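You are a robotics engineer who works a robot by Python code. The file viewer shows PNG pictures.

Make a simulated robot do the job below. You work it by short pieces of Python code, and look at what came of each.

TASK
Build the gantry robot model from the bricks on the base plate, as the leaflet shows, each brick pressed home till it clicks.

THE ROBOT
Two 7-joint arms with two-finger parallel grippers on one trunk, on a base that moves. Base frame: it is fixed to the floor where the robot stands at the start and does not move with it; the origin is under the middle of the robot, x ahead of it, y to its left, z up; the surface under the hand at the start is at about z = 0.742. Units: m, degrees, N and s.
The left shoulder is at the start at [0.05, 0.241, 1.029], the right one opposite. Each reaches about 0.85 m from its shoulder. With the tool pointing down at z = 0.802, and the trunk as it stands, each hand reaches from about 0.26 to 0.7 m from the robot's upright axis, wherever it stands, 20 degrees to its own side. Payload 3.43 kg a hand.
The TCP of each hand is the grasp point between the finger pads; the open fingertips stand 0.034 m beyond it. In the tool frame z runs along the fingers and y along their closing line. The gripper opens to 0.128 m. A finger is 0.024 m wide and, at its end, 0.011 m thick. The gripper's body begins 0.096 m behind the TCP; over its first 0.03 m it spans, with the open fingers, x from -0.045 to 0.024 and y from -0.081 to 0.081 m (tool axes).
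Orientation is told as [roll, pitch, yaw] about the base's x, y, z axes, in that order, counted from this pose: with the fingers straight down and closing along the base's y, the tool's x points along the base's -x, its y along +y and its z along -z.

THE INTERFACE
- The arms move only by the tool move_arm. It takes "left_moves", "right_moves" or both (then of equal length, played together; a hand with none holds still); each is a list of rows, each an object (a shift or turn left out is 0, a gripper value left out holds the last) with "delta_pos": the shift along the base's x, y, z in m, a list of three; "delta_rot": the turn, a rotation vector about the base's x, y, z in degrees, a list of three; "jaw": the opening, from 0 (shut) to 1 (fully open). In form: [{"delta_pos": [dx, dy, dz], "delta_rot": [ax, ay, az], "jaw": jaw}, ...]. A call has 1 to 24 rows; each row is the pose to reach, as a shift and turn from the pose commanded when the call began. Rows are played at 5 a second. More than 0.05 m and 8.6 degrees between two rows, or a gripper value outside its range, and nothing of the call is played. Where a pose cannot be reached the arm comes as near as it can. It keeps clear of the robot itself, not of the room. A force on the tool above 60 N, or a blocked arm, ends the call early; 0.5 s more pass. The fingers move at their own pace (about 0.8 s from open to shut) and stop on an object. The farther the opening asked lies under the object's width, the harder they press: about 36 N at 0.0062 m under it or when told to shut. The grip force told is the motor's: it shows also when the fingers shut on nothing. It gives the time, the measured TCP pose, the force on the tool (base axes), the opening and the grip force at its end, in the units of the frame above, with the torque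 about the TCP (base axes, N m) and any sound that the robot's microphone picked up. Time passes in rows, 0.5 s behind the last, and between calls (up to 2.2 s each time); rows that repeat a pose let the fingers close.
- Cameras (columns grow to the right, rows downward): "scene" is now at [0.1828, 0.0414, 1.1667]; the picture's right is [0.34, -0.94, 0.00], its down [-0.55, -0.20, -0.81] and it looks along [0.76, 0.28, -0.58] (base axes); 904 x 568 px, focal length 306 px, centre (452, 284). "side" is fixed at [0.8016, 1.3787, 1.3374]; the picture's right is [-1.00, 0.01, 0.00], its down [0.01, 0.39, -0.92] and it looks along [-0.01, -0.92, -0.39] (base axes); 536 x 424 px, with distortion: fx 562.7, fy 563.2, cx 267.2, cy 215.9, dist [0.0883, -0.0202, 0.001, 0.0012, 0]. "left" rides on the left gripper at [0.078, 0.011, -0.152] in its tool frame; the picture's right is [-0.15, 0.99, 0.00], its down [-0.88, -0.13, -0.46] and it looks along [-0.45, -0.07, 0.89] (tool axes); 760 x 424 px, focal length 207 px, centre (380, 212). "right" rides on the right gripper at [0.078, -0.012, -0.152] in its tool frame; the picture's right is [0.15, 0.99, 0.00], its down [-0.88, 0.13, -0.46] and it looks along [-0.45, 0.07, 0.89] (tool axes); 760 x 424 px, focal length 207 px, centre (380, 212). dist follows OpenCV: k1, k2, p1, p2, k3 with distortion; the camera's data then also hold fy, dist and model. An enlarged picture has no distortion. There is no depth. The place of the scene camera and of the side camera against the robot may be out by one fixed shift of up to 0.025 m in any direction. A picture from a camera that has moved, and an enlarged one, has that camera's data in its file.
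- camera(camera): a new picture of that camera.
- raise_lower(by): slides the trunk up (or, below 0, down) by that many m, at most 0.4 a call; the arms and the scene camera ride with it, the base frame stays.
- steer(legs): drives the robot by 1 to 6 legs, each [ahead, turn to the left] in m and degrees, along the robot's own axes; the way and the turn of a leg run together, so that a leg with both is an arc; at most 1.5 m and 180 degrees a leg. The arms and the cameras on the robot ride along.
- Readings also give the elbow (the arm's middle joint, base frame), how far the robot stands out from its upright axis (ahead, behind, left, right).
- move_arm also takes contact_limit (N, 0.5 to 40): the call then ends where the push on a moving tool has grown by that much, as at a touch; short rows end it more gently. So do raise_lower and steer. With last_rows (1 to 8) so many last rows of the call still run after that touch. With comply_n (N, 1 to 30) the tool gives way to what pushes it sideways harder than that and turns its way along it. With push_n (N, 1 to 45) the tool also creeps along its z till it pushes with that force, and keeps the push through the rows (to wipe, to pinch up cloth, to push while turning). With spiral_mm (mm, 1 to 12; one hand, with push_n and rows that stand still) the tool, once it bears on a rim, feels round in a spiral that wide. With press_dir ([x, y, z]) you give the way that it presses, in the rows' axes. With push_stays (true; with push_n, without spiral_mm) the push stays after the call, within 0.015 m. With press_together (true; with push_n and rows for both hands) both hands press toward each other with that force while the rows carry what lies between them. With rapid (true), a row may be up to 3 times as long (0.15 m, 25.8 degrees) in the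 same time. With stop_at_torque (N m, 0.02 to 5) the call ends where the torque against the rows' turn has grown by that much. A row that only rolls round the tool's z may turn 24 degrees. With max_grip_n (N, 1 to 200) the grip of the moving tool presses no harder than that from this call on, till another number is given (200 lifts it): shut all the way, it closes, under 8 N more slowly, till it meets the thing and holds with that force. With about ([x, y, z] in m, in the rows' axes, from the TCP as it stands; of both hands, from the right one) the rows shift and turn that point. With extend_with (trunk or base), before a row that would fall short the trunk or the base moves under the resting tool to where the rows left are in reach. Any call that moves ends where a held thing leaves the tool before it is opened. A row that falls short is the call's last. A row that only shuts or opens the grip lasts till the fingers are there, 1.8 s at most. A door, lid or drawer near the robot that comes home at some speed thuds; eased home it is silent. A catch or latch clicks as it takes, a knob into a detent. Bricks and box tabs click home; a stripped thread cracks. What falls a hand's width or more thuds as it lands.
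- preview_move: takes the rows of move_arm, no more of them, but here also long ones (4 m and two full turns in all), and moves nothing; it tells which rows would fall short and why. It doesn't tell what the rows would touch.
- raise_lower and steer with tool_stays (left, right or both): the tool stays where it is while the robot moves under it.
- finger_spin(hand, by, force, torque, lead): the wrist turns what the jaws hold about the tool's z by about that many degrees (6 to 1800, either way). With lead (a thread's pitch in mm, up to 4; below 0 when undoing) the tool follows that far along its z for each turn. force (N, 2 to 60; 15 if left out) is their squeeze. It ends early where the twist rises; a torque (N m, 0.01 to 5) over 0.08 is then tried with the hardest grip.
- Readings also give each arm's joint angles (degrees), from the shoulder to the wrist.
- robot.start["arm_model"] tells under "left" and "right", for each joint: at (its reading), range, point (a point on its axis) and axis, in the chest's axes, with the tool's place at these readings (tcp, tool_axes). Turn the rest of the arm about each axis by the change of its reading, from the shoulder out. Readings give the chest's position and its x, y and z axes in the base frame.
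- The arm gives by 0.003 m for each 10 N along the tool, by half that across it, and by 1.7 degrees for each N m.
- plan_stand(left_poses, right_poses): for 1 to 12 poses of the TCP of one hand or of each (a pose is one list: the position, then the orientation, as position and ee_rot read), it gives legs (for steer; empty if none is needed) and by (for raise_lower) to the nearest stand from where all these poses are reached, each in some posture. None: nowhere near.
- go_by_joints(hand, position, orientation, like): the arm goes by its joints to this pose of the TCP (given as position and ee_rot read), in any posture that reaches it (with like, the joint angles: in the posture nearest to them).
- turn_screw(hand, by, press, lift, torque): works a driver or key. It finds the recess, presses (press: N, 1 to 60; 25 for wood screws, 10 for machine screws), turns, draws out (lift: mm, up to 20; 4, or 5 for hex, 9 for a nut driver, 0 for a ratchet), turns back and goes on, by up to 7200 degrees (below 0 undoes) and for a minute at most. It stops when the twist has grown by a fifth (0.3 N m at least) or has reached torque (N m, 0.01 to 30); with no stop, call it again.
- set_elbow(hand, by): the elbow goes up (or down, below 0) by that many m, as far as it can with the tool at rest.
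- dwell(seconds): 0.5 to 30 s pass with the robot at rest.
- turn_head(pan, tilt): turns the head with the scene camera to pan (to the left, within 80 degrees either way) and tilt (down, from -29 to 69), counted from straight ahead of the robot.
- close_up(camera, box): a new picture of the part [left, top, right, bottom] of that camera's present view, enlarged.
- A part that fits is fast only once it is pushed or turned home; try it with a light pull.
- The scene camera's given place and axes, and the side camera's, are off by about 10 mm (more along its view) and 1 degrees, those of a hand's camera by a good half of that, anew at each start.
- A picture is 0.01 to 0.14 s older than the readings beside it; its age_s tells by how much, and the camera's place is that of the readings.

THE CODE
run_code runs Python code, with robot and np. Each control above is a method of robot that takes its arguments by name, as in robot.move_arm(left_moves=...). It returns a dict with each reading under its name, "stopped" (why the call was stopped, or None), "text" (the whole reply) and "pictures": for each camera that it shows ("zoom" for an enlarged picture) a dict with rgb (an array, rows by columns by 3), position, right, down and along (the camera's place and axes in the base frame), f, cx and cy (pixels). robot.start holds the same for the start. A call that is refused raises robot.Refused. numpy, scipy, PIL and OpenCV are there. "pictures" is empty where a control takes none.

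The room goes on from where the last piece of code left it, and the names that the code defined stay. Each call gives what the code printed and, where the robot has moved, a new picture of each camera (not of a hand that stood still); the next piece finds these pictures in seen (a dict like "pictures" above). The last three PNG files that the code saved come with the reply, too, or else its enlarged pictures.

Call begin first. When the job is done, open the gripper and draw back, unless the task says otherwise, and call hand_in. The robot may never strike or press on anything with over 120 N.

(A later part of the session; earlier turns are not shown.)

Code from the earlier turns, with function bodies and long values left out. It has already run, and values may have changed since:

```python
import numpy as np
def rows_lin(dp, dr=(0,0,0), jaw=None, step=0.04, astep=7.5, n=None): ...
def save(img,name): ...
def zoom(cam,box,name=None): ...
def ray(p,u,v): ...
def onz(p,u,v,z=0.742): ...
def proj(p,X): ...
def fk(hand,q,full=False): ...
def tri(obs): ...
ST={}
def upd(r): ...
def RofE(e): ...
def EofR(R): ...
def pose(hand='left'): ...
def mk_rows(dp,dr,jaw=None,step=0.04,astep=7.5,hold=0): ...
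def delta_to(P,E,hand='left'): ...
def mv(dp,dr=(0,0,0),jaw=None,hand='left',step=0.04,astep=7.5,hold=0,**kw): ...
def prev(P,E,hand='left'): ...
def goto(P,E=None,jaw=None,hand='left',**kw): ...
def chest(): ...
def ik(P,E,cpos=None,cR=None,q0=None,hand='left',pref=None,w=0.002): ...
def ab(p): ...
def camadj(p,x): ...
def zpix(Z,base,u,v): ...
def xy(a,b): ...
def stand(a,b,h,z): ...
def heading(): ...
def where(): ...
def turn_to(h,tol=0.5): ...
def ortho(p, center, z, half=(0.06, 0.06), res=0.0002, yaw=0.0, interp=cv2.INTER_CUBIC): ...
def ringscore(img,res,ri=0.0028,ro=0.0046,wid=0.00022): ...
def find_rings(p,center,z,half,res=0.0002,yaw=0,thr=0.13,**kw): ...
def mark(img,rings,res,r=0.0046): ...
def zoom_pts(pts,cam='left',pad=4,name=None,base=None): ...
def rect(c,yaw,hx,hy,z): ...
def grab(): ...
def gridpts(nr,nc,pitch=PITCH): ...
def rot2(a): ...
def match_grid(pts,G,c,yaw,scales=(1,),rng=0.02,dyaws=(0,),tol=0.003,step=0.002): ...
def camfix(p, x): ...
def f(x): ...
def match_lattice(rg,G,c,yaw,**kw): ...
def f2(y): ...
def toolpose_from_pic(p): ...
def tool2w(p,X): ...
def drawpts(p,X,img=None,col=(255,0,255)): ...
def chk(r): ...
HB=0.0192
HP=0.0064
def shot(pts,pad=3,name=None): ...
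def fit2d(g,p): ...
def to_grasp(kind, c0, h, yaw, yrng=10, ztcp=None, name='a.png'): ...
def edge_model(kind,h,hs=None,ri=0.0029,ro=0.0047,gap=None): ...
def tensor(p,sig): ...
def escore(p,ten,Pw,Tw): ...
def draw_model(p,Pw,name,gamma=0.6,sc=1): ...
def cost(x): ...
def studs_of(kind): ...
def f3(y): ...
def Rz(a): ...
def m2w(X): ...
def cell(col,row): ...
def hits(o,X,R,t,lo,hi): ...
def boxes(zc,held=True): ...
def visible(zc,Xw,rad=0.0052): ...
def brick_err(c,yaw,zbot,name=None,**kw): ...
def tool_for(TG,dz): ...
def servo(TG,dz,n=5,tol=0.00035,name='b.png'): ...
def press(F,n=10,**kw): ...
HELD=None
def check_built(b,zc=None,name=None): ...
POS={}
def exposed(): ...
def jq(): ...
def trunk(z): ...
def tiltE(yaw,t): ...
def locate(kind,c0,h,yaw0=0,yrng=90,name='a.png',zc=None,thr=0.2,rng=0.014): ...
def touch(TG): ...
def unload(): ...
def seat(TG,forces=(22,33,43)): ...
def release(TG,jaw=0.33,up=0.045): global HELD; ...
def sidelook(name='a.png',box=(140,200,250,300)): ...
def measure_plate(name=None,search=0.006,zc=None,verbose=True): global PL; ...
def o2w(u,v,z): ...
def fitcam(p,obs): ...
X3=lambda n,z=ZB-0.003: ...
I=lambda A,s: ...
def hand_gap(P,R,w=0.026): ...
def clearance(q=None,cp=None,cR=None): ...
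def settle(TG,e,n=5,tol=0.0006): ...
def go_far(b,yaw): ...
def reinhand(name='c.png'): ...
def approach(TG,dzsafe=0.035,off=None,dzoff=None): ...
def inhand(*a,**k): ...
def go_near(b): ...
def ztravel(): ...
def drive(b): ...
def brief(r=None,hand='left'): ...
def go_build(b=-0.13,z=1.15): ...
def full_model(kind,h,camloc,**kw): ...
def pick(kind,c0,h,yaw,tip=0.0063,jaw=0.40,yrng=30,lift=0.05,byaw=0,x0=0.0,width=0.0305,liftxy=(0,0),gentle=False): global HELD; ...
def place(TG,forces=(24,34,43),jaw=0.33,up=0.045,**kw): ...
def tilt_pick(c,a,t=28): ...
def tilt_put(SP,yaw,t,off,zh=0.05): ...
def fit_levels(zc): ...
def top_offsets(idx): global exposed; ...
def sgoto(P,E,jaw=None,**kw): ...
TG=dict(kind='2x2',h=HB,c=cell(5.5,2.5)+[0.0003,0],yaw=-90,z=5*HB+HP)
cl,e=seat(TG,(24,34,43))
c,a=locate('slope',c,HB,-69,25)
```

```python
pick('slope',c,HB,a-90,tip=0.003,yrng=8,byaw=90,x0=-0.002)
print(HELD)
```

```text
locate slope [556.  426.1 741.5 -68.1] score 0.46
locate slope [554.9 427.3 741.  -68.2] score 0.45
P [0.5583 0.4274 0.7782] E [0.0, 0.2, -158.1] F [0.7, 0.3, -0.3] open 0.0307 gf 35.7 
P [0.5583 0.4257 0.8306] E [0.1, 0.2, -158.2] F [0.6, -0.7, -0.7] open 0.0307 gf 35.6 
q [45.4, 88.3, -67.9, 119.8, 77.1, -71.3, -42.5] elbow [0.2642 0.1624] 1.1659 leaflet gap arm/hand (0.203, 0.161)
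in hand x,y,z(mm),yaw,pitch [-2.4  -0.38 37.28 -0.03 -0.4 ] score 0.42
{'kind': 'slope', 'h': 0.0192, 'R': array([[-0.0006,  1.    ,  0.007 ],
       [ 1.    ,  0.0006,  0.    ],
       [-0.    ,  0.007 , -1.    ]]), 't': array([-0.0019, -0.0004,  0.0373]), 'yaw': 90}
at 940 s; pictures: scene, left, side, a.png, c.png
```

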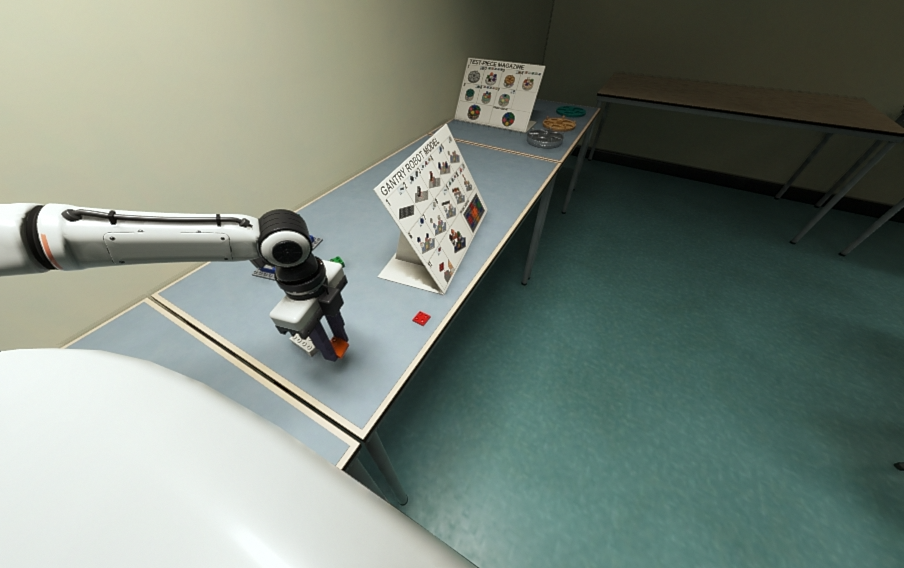

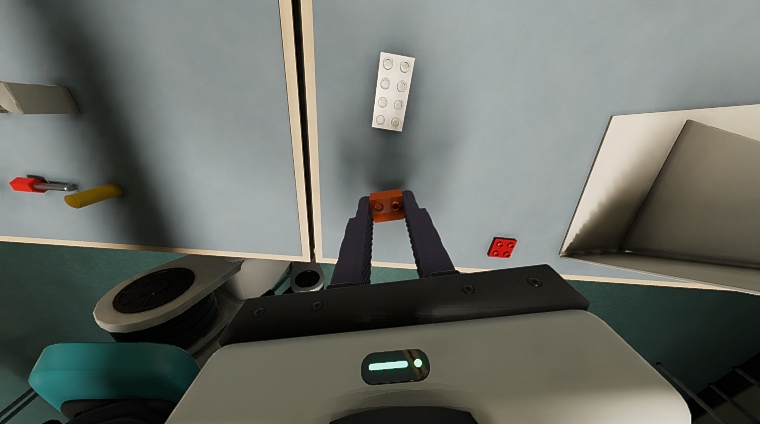

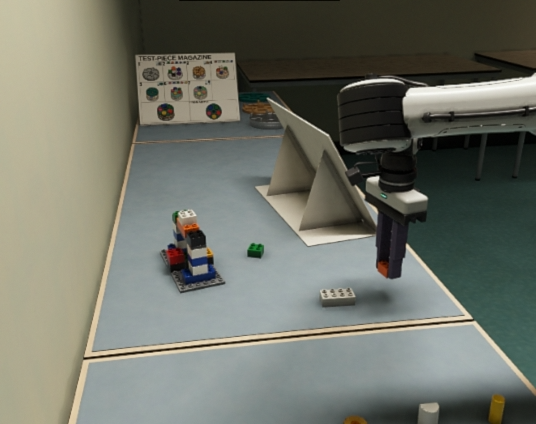

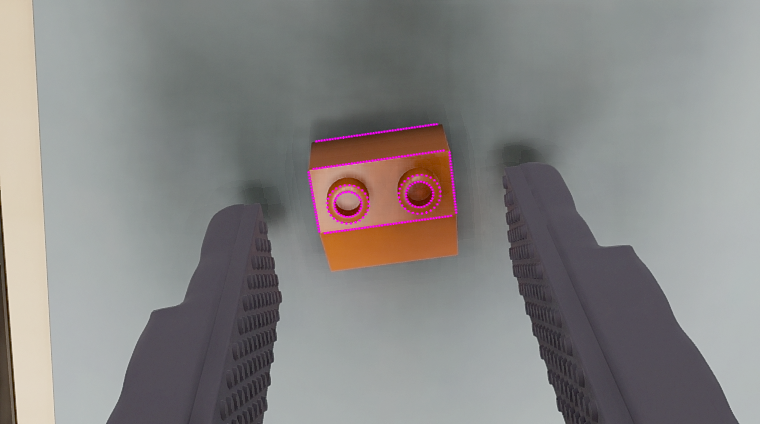

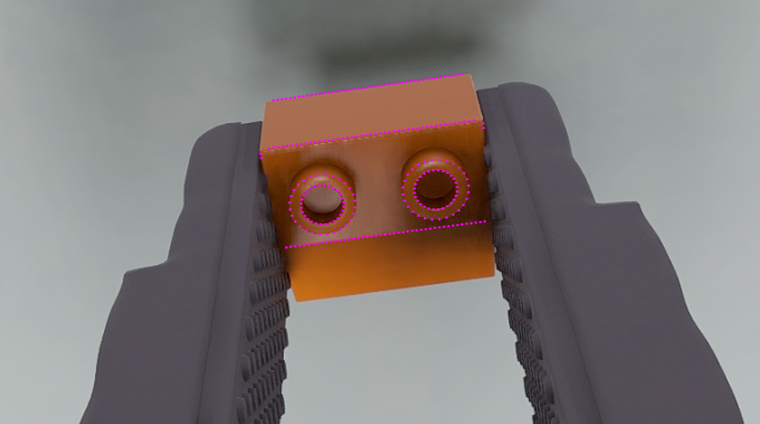

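```python
sgoto([0.60,0.46,0.93],[0,0,-110]); jq()
sgoto([0.70,0.55,0.95],[0,0,-68]); jq()
go_build(-0.14,1.19)
p=pose()[0]; print(p, ST['left_ee_rot'])
measure_plate('b.png')
TG=dict(kind='slope',h=HB,c=cell(5.5,2.5)+[0.0003,0],yaw=0,z=6*HB+HP)
P,E=tool_for(TG,0.04); print(P,E, prev(P,E))
```

```text
q [53.5, 103.7, -61.6, 122.9, 93.1, -79.3, -6.6] elbow [0.26   0.2301] 1.2196 leaflet gap arm/hand (0.26, 0.202)
q [55.9, 121.8, -70.6, 113.6, 102.0, -73.4, 7.6] elbow [0.2262 0.3109] 1.2696 leaflet gap arm/hand (0.347, 0.29)
robot a,b [-0.2852 -0.1522] z 1.1784 heading -82.28
q [57.5, 115.9, -78.5, 73.4, 108.6, -77.3, -28.9] elbow [ 0.2428 -0.1067] 1.2537 leaflet gap arm/hand (0.218, 0.185)
[0.916  0.2487 0.9566] [-0.1, 0.5, -67.9]
plate [ 0.9566  0.2983 21.6579] studs 23/30/30 rms 0.14mm dz 0.0 tilt [0.25 0.17]
[0.9566 0.3001 0.9469] [  0.       0.4013 -68.3081] every row is in reach
at 951 s; pictures: scene, right, left, side, b.png
```

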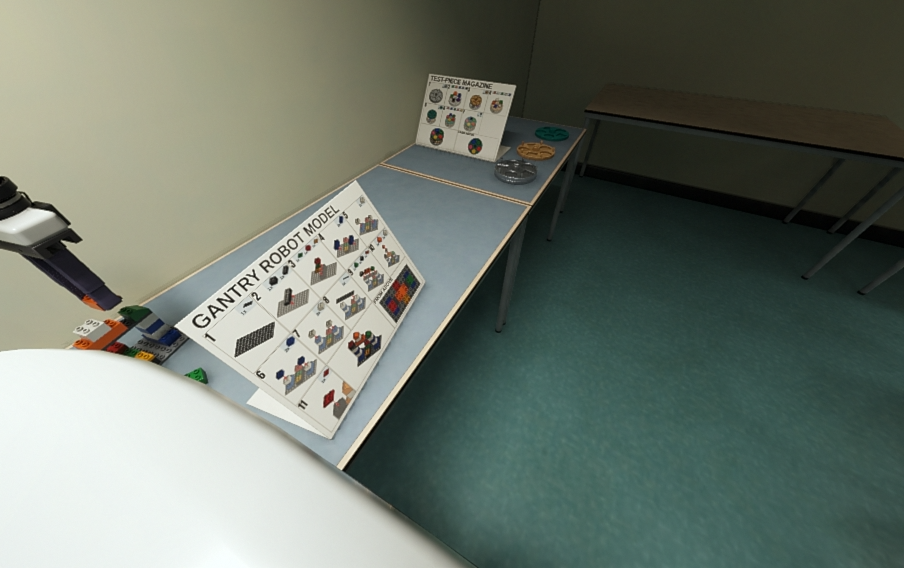

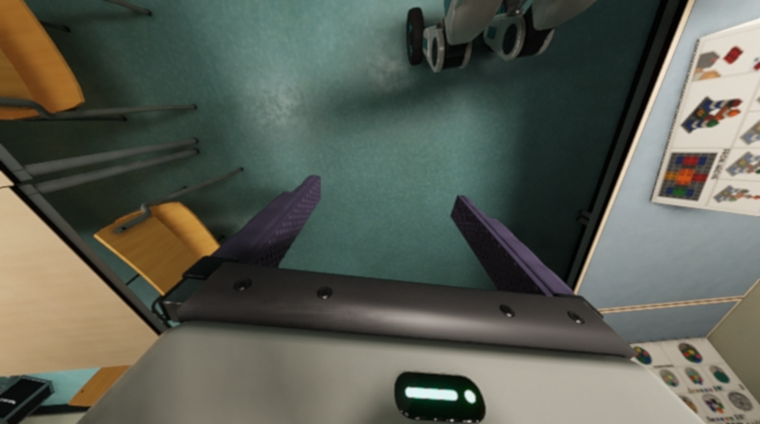

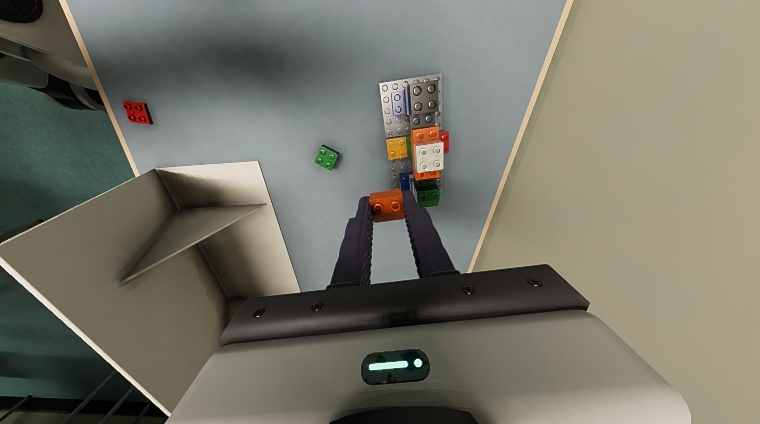

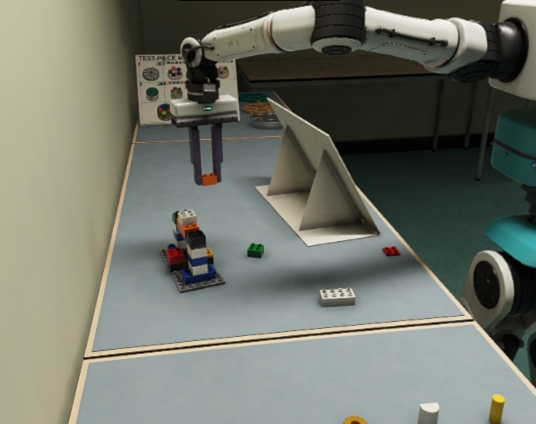

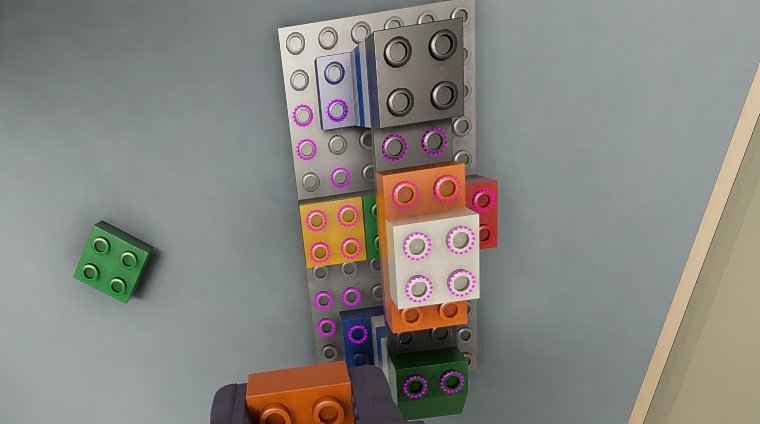

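```python
approach(TG); e=touch(TG); e=settle(TG,e,tol=0.0005); print(e)
sidelook('a.png',(140,165,240,265))
zoom('scene',[30,270,190,370],'c.png')
```

```text
q [60.4, 112.9, -85.9, 58.2, 112.0, -76.8, -42.9] elbow [ 0.2472 -0.115 ] 1.2412 leaflet gap arm/hand (0.209, 0.239)
in hand x,y,z(mm),yaw,pitch [-2.51 -0.37 37.37  0.18 -0.53] score 0.43
plate [ 0.9578  0.2975 21.5793] studs 20/23/23 rms 0.11mm dz -0.5 tilt [0.15 0.05]
   brick err (model frame, mm) [ -0.15  -2.98 -18.16] rot [ 0.37  0.09 -0.19]
   brick err (model frame, mm) [-0.63  0.36 -0.54] rot [ 0.41  0.11 -0.2 ]
   brick err (model frame, mm) [ 0.38 -0.4  -0.43] rot [ 0.39  0.17 -0.26]
   brick err (model frame, mm) [ 0.36 -0.34 -4.43] rot [ 0.38  0.13 -0.25]
   brick err (model frame, mm) [ 0.19  0.49 -2.48] rot [ 0.35  0.1  -0.18]
   brick err (model frame, mm) [ 0.1  0.2 -2.2] rot [ 0.37  0.13 -0.19]
   brick err (model frame, mm) [ 0.26 -0.61 -1.49] rot [ 0.39  0.12 -0.19]
P [0.9582 0.2989 0.9106] E [0.0, 0.3, -68.3] F [-0.7, -0.8, 0.3] open 0.0307 gf 36.0 ['stopped in row 7 (left hand): the force on the tool changed ']
plate [ 0.958   0.2984 21.5316] studs 16/24/24 rms 0.11mm dz -0.1 tilt [0.11 0.03]
   brick err (model frame, mm) [ 0.19  0.3  -2.64] rot [ 0.38  0.13 -0.22]
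[ 0.0002  0.0003 -0.0026]
at 959 s; pictures: scene, left, side, b.png, a.png, c.png
```

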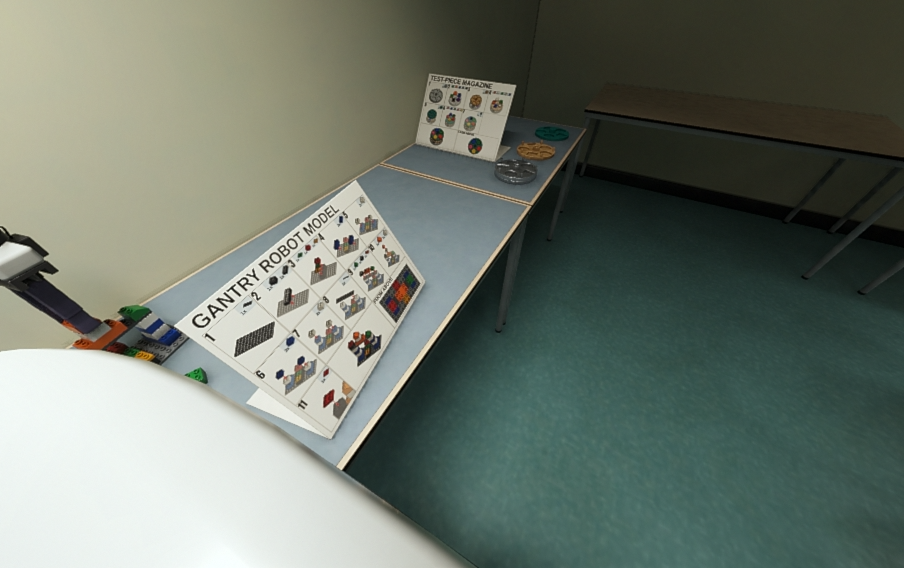

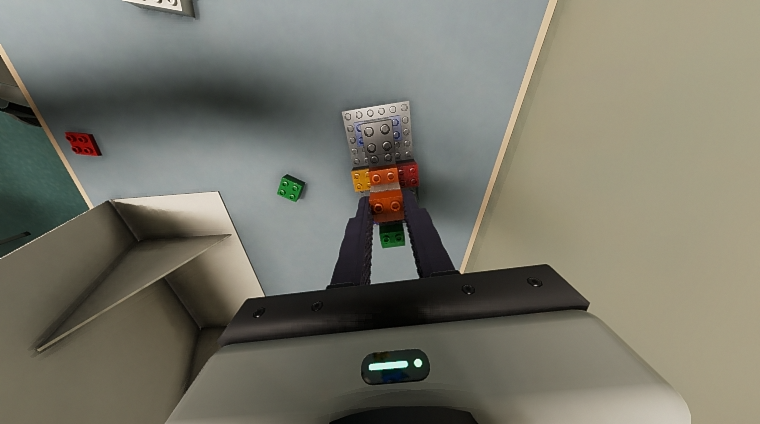

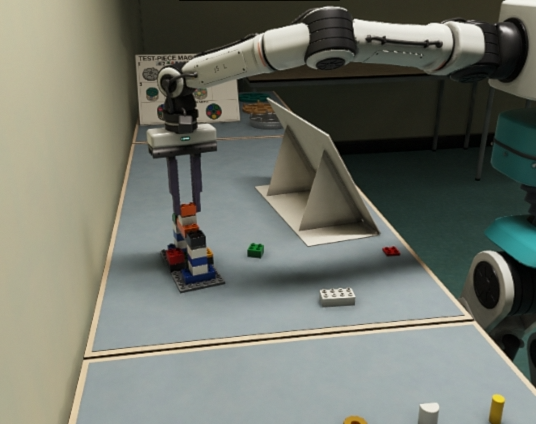

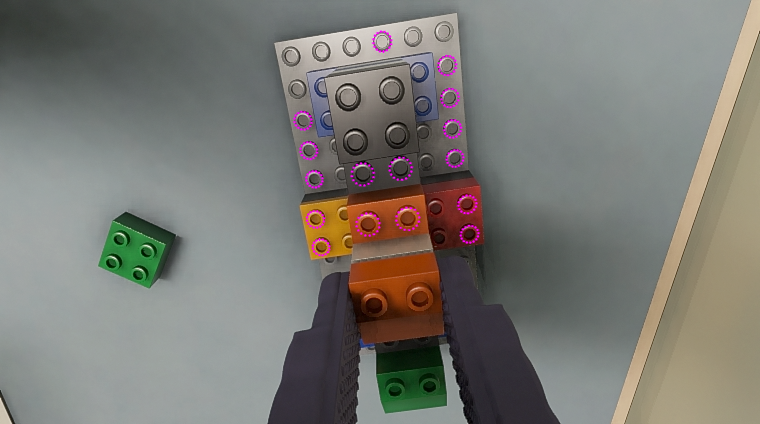

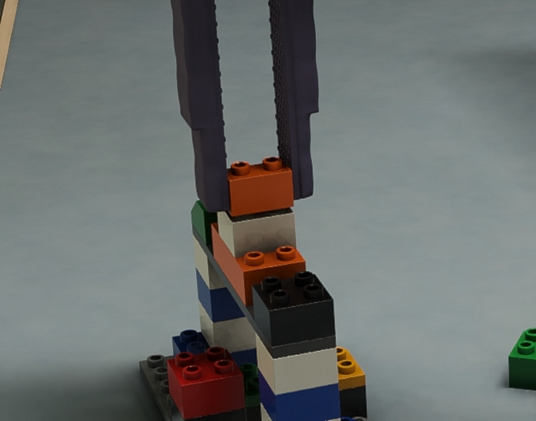

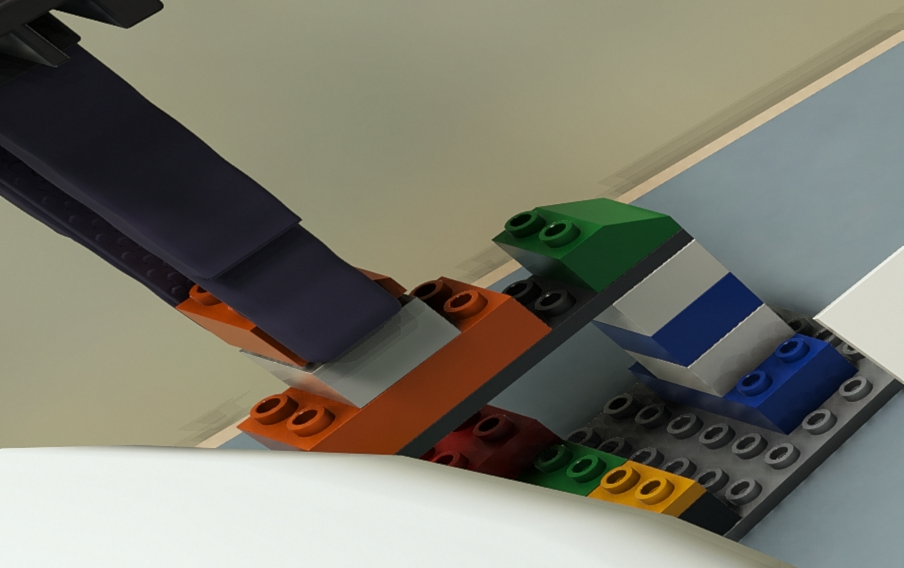

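```python
cl,e=seat(TG,(24,34,43)); print(cl,e)
if cl and abs(e[2])<0.0018: release(TG)
sidelook('a.png',(140,165,240,265))
zoom('scene',[30,270,190,370],'c.png')
```

```text
P [0.9591 0.2992 0.9065] E [0.0, 0.1, -68.3] F [-1.4, -1.5, 22.4] open 0.0307 gf 35.7 ['heard: click']
   brick err (model frame, mm) [0.09 0.13 0.7 ] rot [ 0.69  0.09 -0.39]
unloaded [-0.09 -0.69  4.07]
True [0.0001 0.0001 0.0007]
P [0.9585 0.2975 0.9051] E [0.0, 0.2, -68.4] F [0.1, -0.1, -0.1] open 0.0426 gf 0.2 
P [0.9589 0.2965 0.9519] E [0.0, 0.2, -68.4] F [-0.7, 0.8, -0.5] open 0.0426 gf 0.1 
plate [ 0.9567  0.2979 21.6518] studs 26/35/35 rms 0.13mm dz 0.1 tilt [0.01 0.14]
height off by 0.00 mm, score 0.39
at 970 s; pictures: scene, left, side, b.png, a.png, c.png
```

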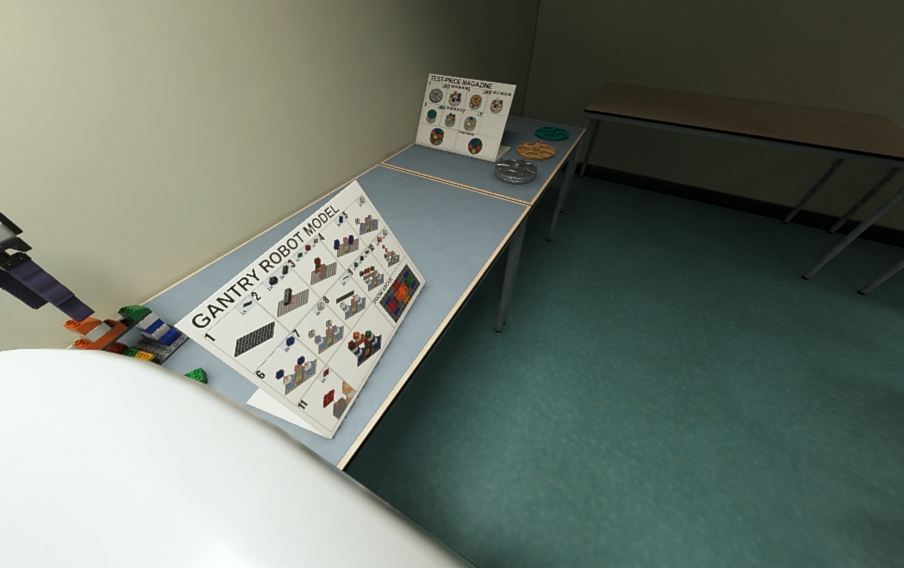

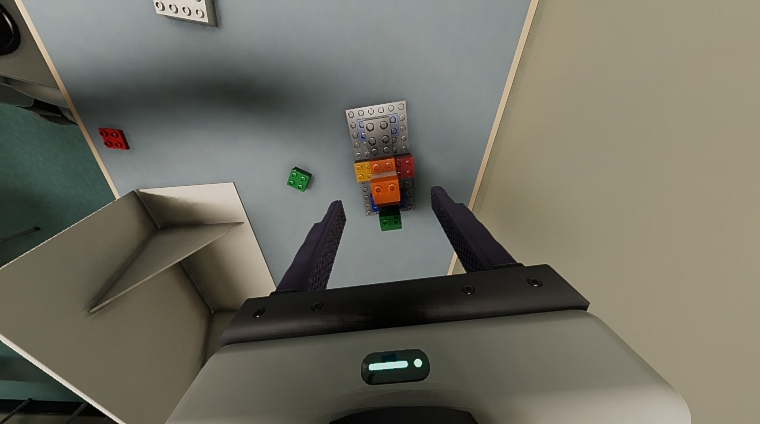

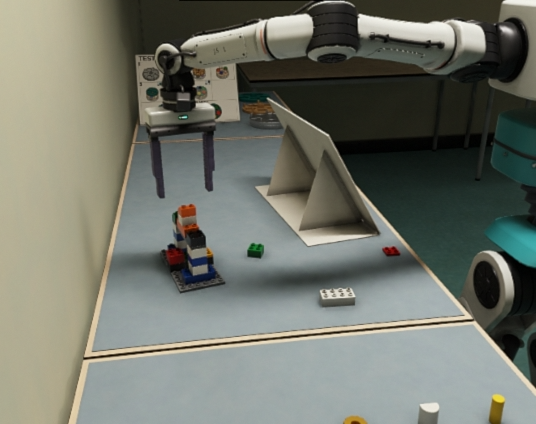

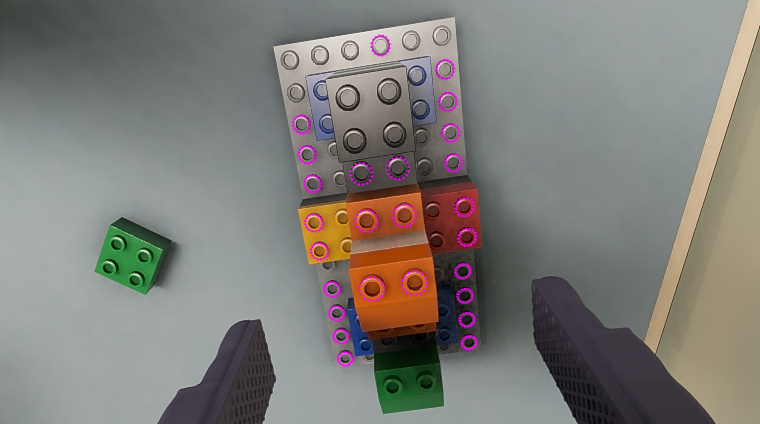

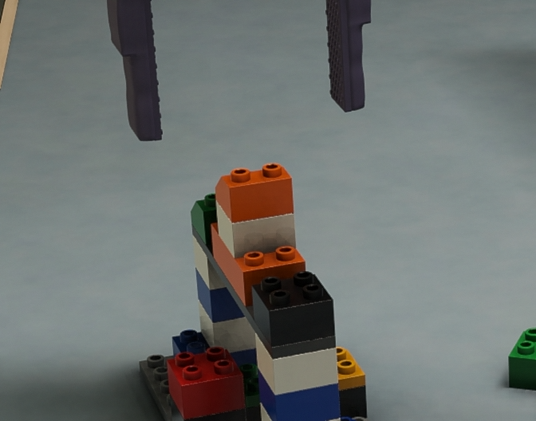

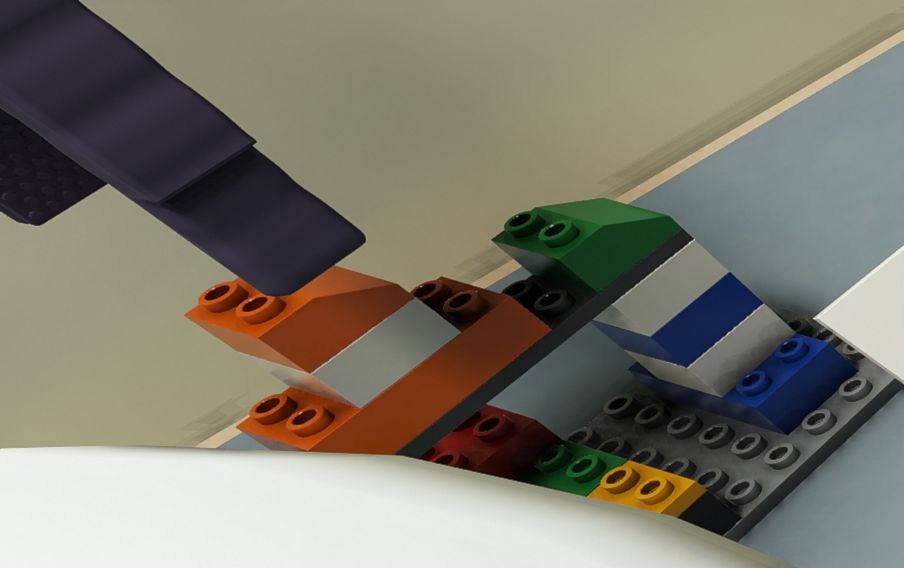

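```python
go_near(0.2)
c=POS['rp']
for y in (-173,-83,7,97):
    print(y,[ (round(float(hand_gap(np.r_[c,z],RofE([0,0,y]),0.027)[0]),3),hand_gap(np.r_[c,z],RofE([0,0,y]),0.027)[1]) for z in (0.777,0.79,0.80,0.825,0.86)], prev(np.r_[c,0.777],[0,0,y]))
zoom('scene',[360,200,520,340],'a.png')
```

```text
robot a,b [-0.2894  0.1974] z 1.1883 heading -81.76
q [49.8, 120.7, -73.8, 86.2, 111.3, -72.6, 47.6] elbow [0.2272 0.2579] 1.2846 leaflet gap arm/hand (0.408, 0.333)
-173 [(0.017, 'cam'), (0.017, 'cam'), (0.017, 'cam'), (0.017, 'cam'), (0.017, 'cam')] every row is in reach
-83 [(0.03, 'bulge'), (0.031, 'bulge'), (0.033, 'bulge'), (0.039, 'bulge'), (0.046, 'body')] every row is in reach
7 [(0.027, 'bulge'), (0.029, 'bulge'), (0.032, 'bulge'), (0.04, 'fing'), (0.043, 'fing')] every row is in reach
97 [(0.044, 'body'), (0.044, 'body'), (0.044, 'body'), (0.044, 'body'), (0.046, 'body')] every row is in reach
at 977 s; pictures: scene, right, left, side, a.png
```

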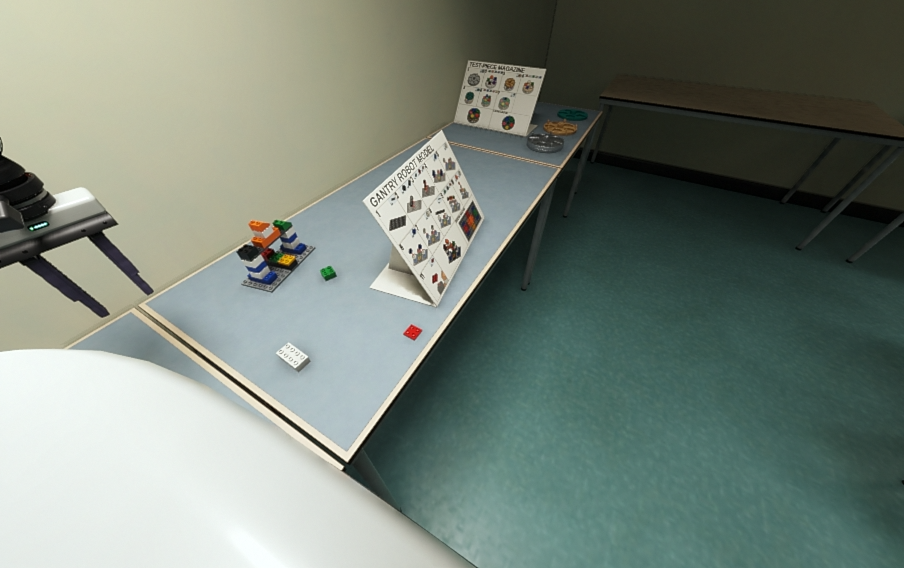

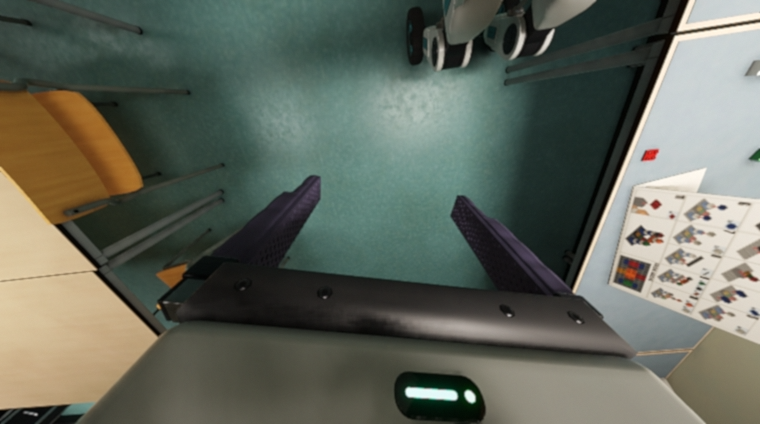

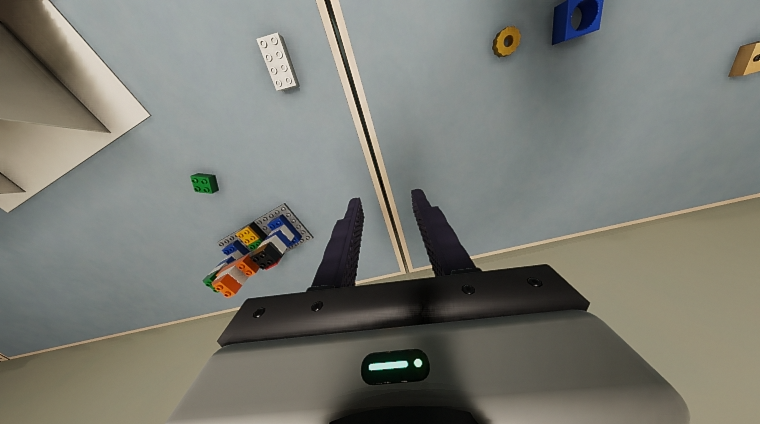

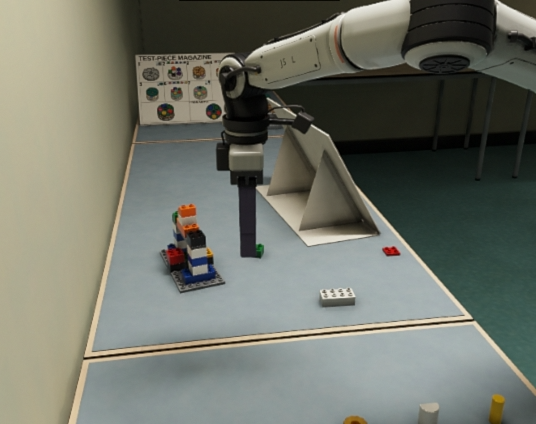

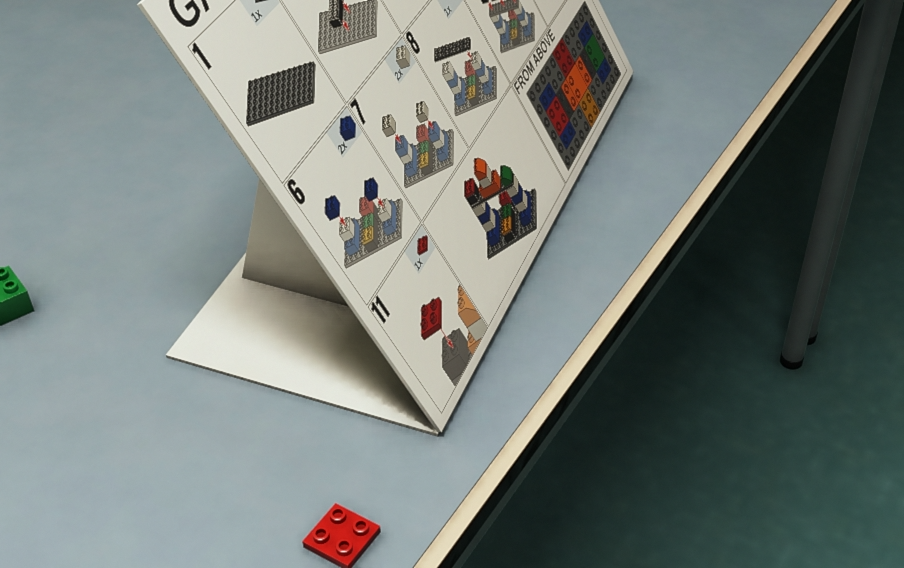

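```python
away=np.array([np.cos(np.radians(107)),np.sin(np.radians(107))])
sgoto([0.62,0.45,0.93],[0,0,-50]); jq()
sgoto([0.51,0.36,0.87],[0,0,-83]); jq()
h0=c+away*0.035
sgoto([h0[0],h0[1],0.815],[0,0,-83],jaw=0.42); jq()
c,a=locate('2x2',c,HP,-83,25); print(c,a)
zoom('scene',[300,180,500,360],'b.png')
```

```text
q [45.8, 110.7, -60.2, 123.8, 95.2, -72.0, 47.9] elbow [0.2477 0.2147] 1.2586 leaflet gap arm/hand (0.247, 0.185)
q [43.1, 78.5, -56.0, 122.9, 76.6, -84.4, 41.1] elbow [0.2549 0.0919] 1.1394 leaflet gap arm/hand (0.182, 0.14)
q [47.5, 60.0, -60.9, 103.1, 68.5, -85.8, 37.4] elbow [0.2114 0.0211] 1.0809 leaflet gap arm/hand (0.126, 0.068)
locate 2x2 [507.  238.9 741.7 -82.9] score 0.39
[0.507  0.2389] -82.8570176547714
at 986 s; pictures: scene, left, side, a.png, b.png
```

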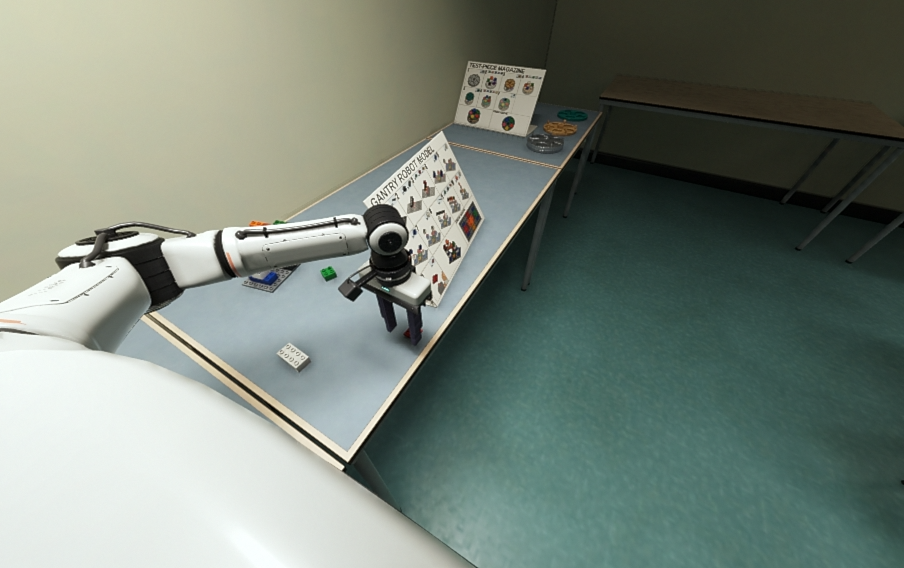

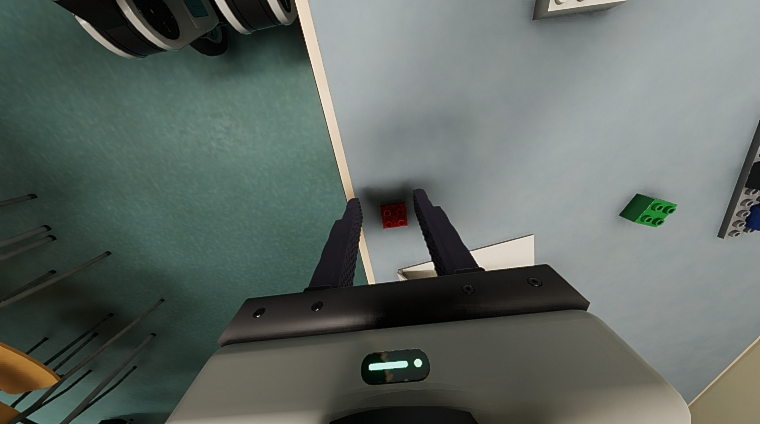

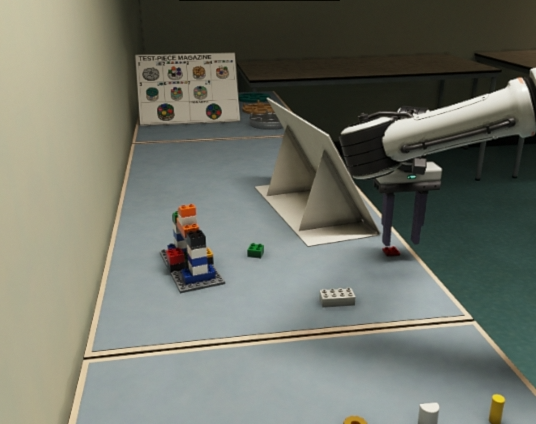

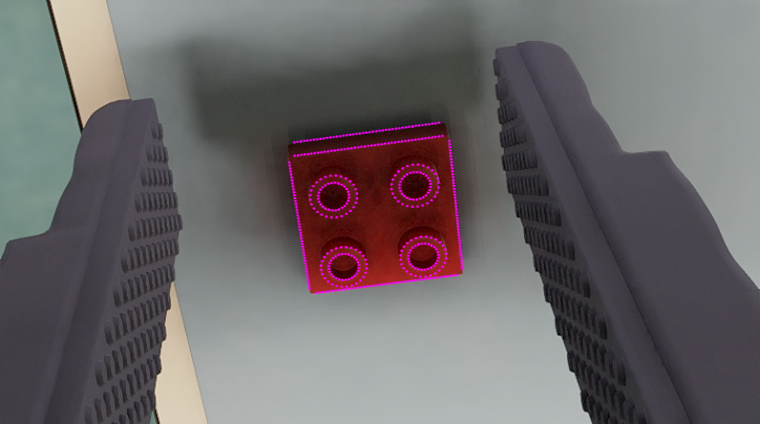

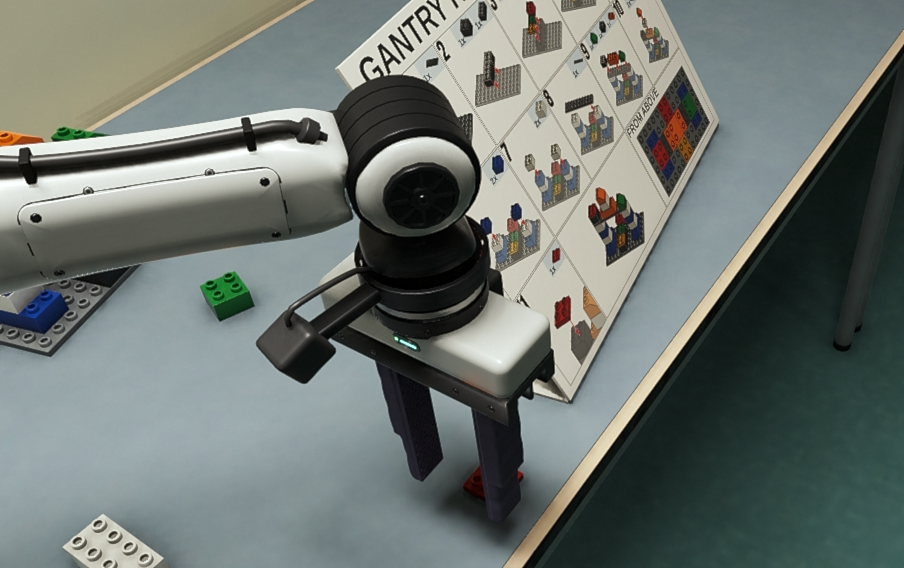

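```python
pick('2x2',c,HP,a,tip=0.0013,yrng=8,gentle=True,liftxy=tuple(away*0.04))
print(HELD)
```

```text
locate 2x2 [507.  238.9 741.7 -82.9] score 0.41
locate 2x2 [505.1 239.4 741.6 -82.7] score 0.42
P [0.5054 0.2389 0.7767] E [-0.1, -0.2, -82.9] F [0.6, 0.3, -0.6] open 0.0307 gf 36.2 
q [47.3, 53.4, -62.2, 90.8, 65.6, -82.2, 31.8] elbow [ 0.1912 -0.0038] 1.0628 leaflet gap arm/hand (0.091, 0.03)
P [0.4929 0.2783 0.8271] E [0.1, -0.2, -82.9] F [0.3, 0.6, -0.3] open 0.0307 gf 36.0 
q [47.2, 60.9, -59.5, 105.5, 68.9, -87.2, 38.5] elbow [0.2182 0.0243] 1.0866 leaflet gap arm/hand (0.135, 0.075)
in hand x,y,z(mm),yaw,pitch [-0.77 -0.57 35.33 -0.54 -0.12] score 0.40
{'kind': '2x2', 'h': 0.0064, 'R': array([[-1.    , -0.0095,  0.0021],
       [-0.0095,  1.    ,  0.    ],
       [-0.0021, -0.    , -1.    ]]), 't': array([-0.0003, -0.0006,  0.0353]), 'yaw': 0}
at 993 s; pictures: scene, left, side, a.png, b.png, c.png
```

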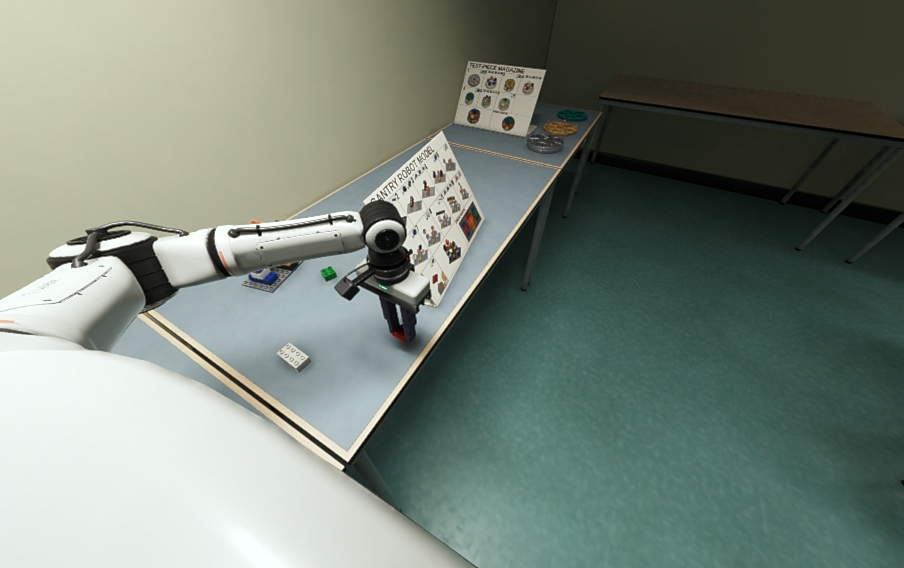

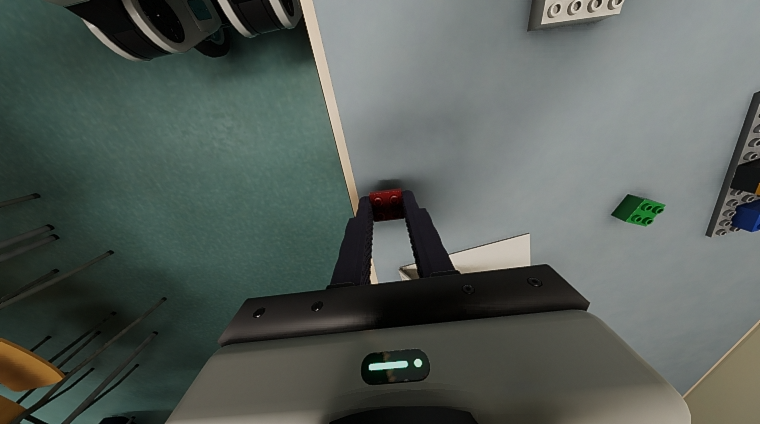

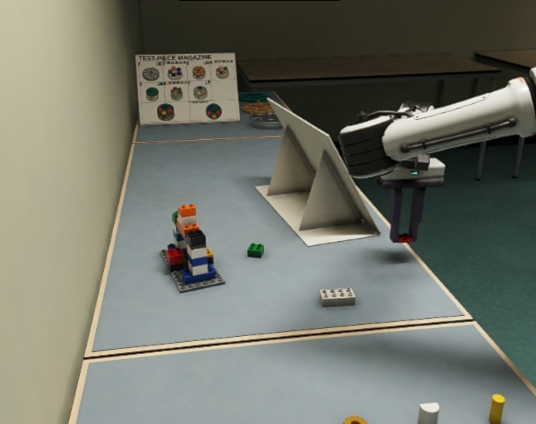

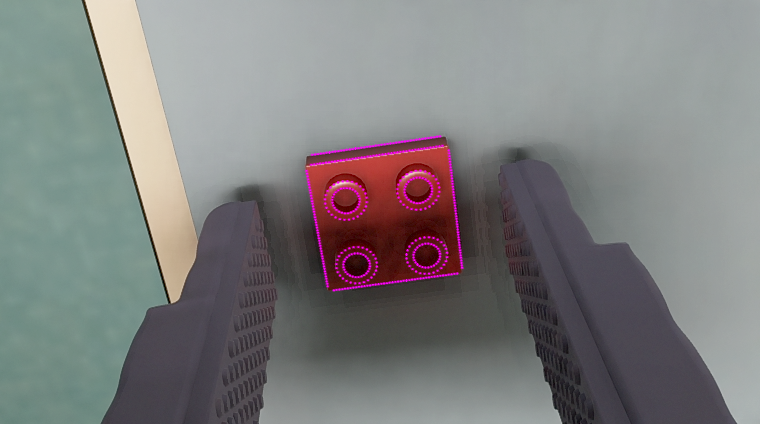

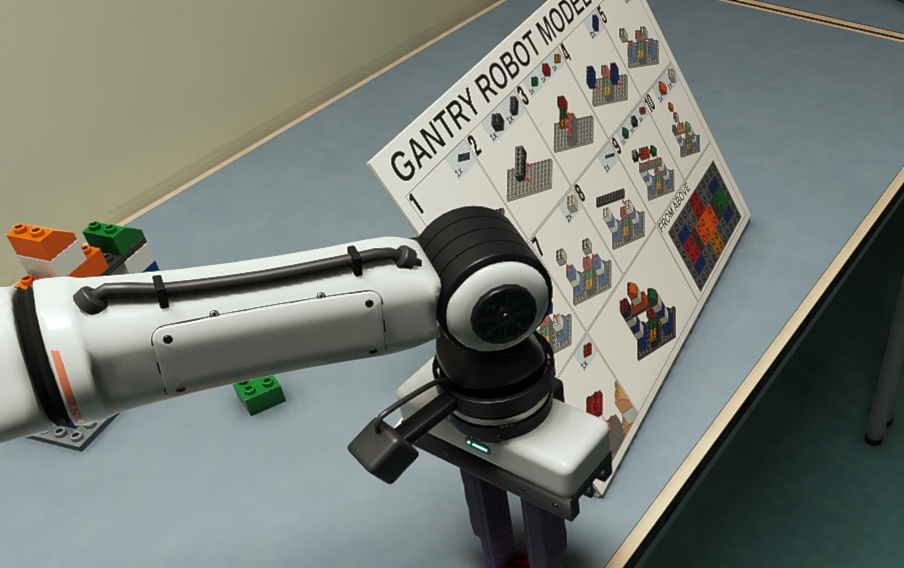

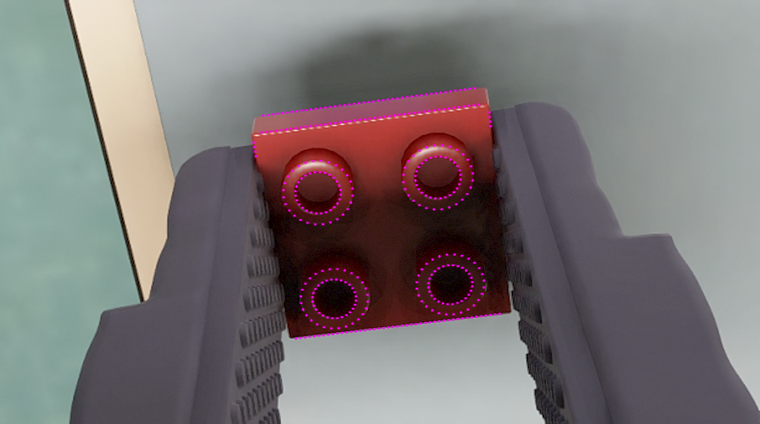

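```python
sgoto([0.51,0.37,0.88],[0,0,-83]); jq()
sgoto([0.62,0.46,0.94],[0,0,-68]); jq()
go_build(-0.12,1.18)
p=pose()[0]; print(p, ST['left_ee_rot'])
measure_plate('b.png')
TG=dict(kind='2x2',h=HP,c=cell(1.5,2.5)+[0.0003,0],yaw=-90,z=5*HB+HP)
P,E=tool_for(TG,0.05); print(P,E, prev(P,E))
sgoto([P[0],P[1],p[2]],E); jq()
sgoto(P,E); jq()
reinhand(); measure_plate('b.png')
```

```text
q [42.9, 81.3, -55.0, 125.4, 78.1, -84.2, 41.4] elbow [0.257 0.099] 1.1493 leaflet gap arm/hand (0.195, 0.15)
q [46.8, 112.7, -60.7, 124.5, 96.6, -72.1, 28.5] elbow [0.2438 0.2205] 1.2661 leaflet gap arm/hand (0.257, 0.205)
robot a,b [-0.2874 -0.1198] z 1.187 heading -81.76
q [54.5, 117.0, -75.7, 73.2, 110.6, -77.5, -30.6] elbow [ 0.2343 -0.0664] 1.2557 leaflet gap arm/hand (0.237, 0.198)
[0.9131 0.291  0.964 ] [-0.1, -0.4, -68.2]
plate [ 0.956   0.2986 21.5156] studs 27/27/27 rms 0.13mm dz 0.3 tilt [0.11 0.18]
[0.9333 0.3586 0.9357] [  0.       0.1231 -67.9424] every row is in reach
q [57.5, 119.3, -82.5, 64.8, 113.3, -78.3, -42.0] elbow [ 0.2322 -0.047 ] 1.2547 leaflet gap arm/hand (0.241, 0.243)
q [59.6, 118.5, -87.5, 66.1, 113.7, -74.0, -42.1] elbow [ 0.2343 -0.0499] 1.2468 leaflet gap arm/hand (0.239, 0.237)
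in hand x,y,z(mm),yaw,pitch [-0.67 -0.52 35.08 -0.31 -0.2 ] score 0.41
plate [ 0.9578  0.2993 21.6583] studs 18/19/19 rms 0.10mm dz 0.5 tilt [0.   0.14]
at 1007 s; pictures: scene, right, left, side, c.png, b.png
```

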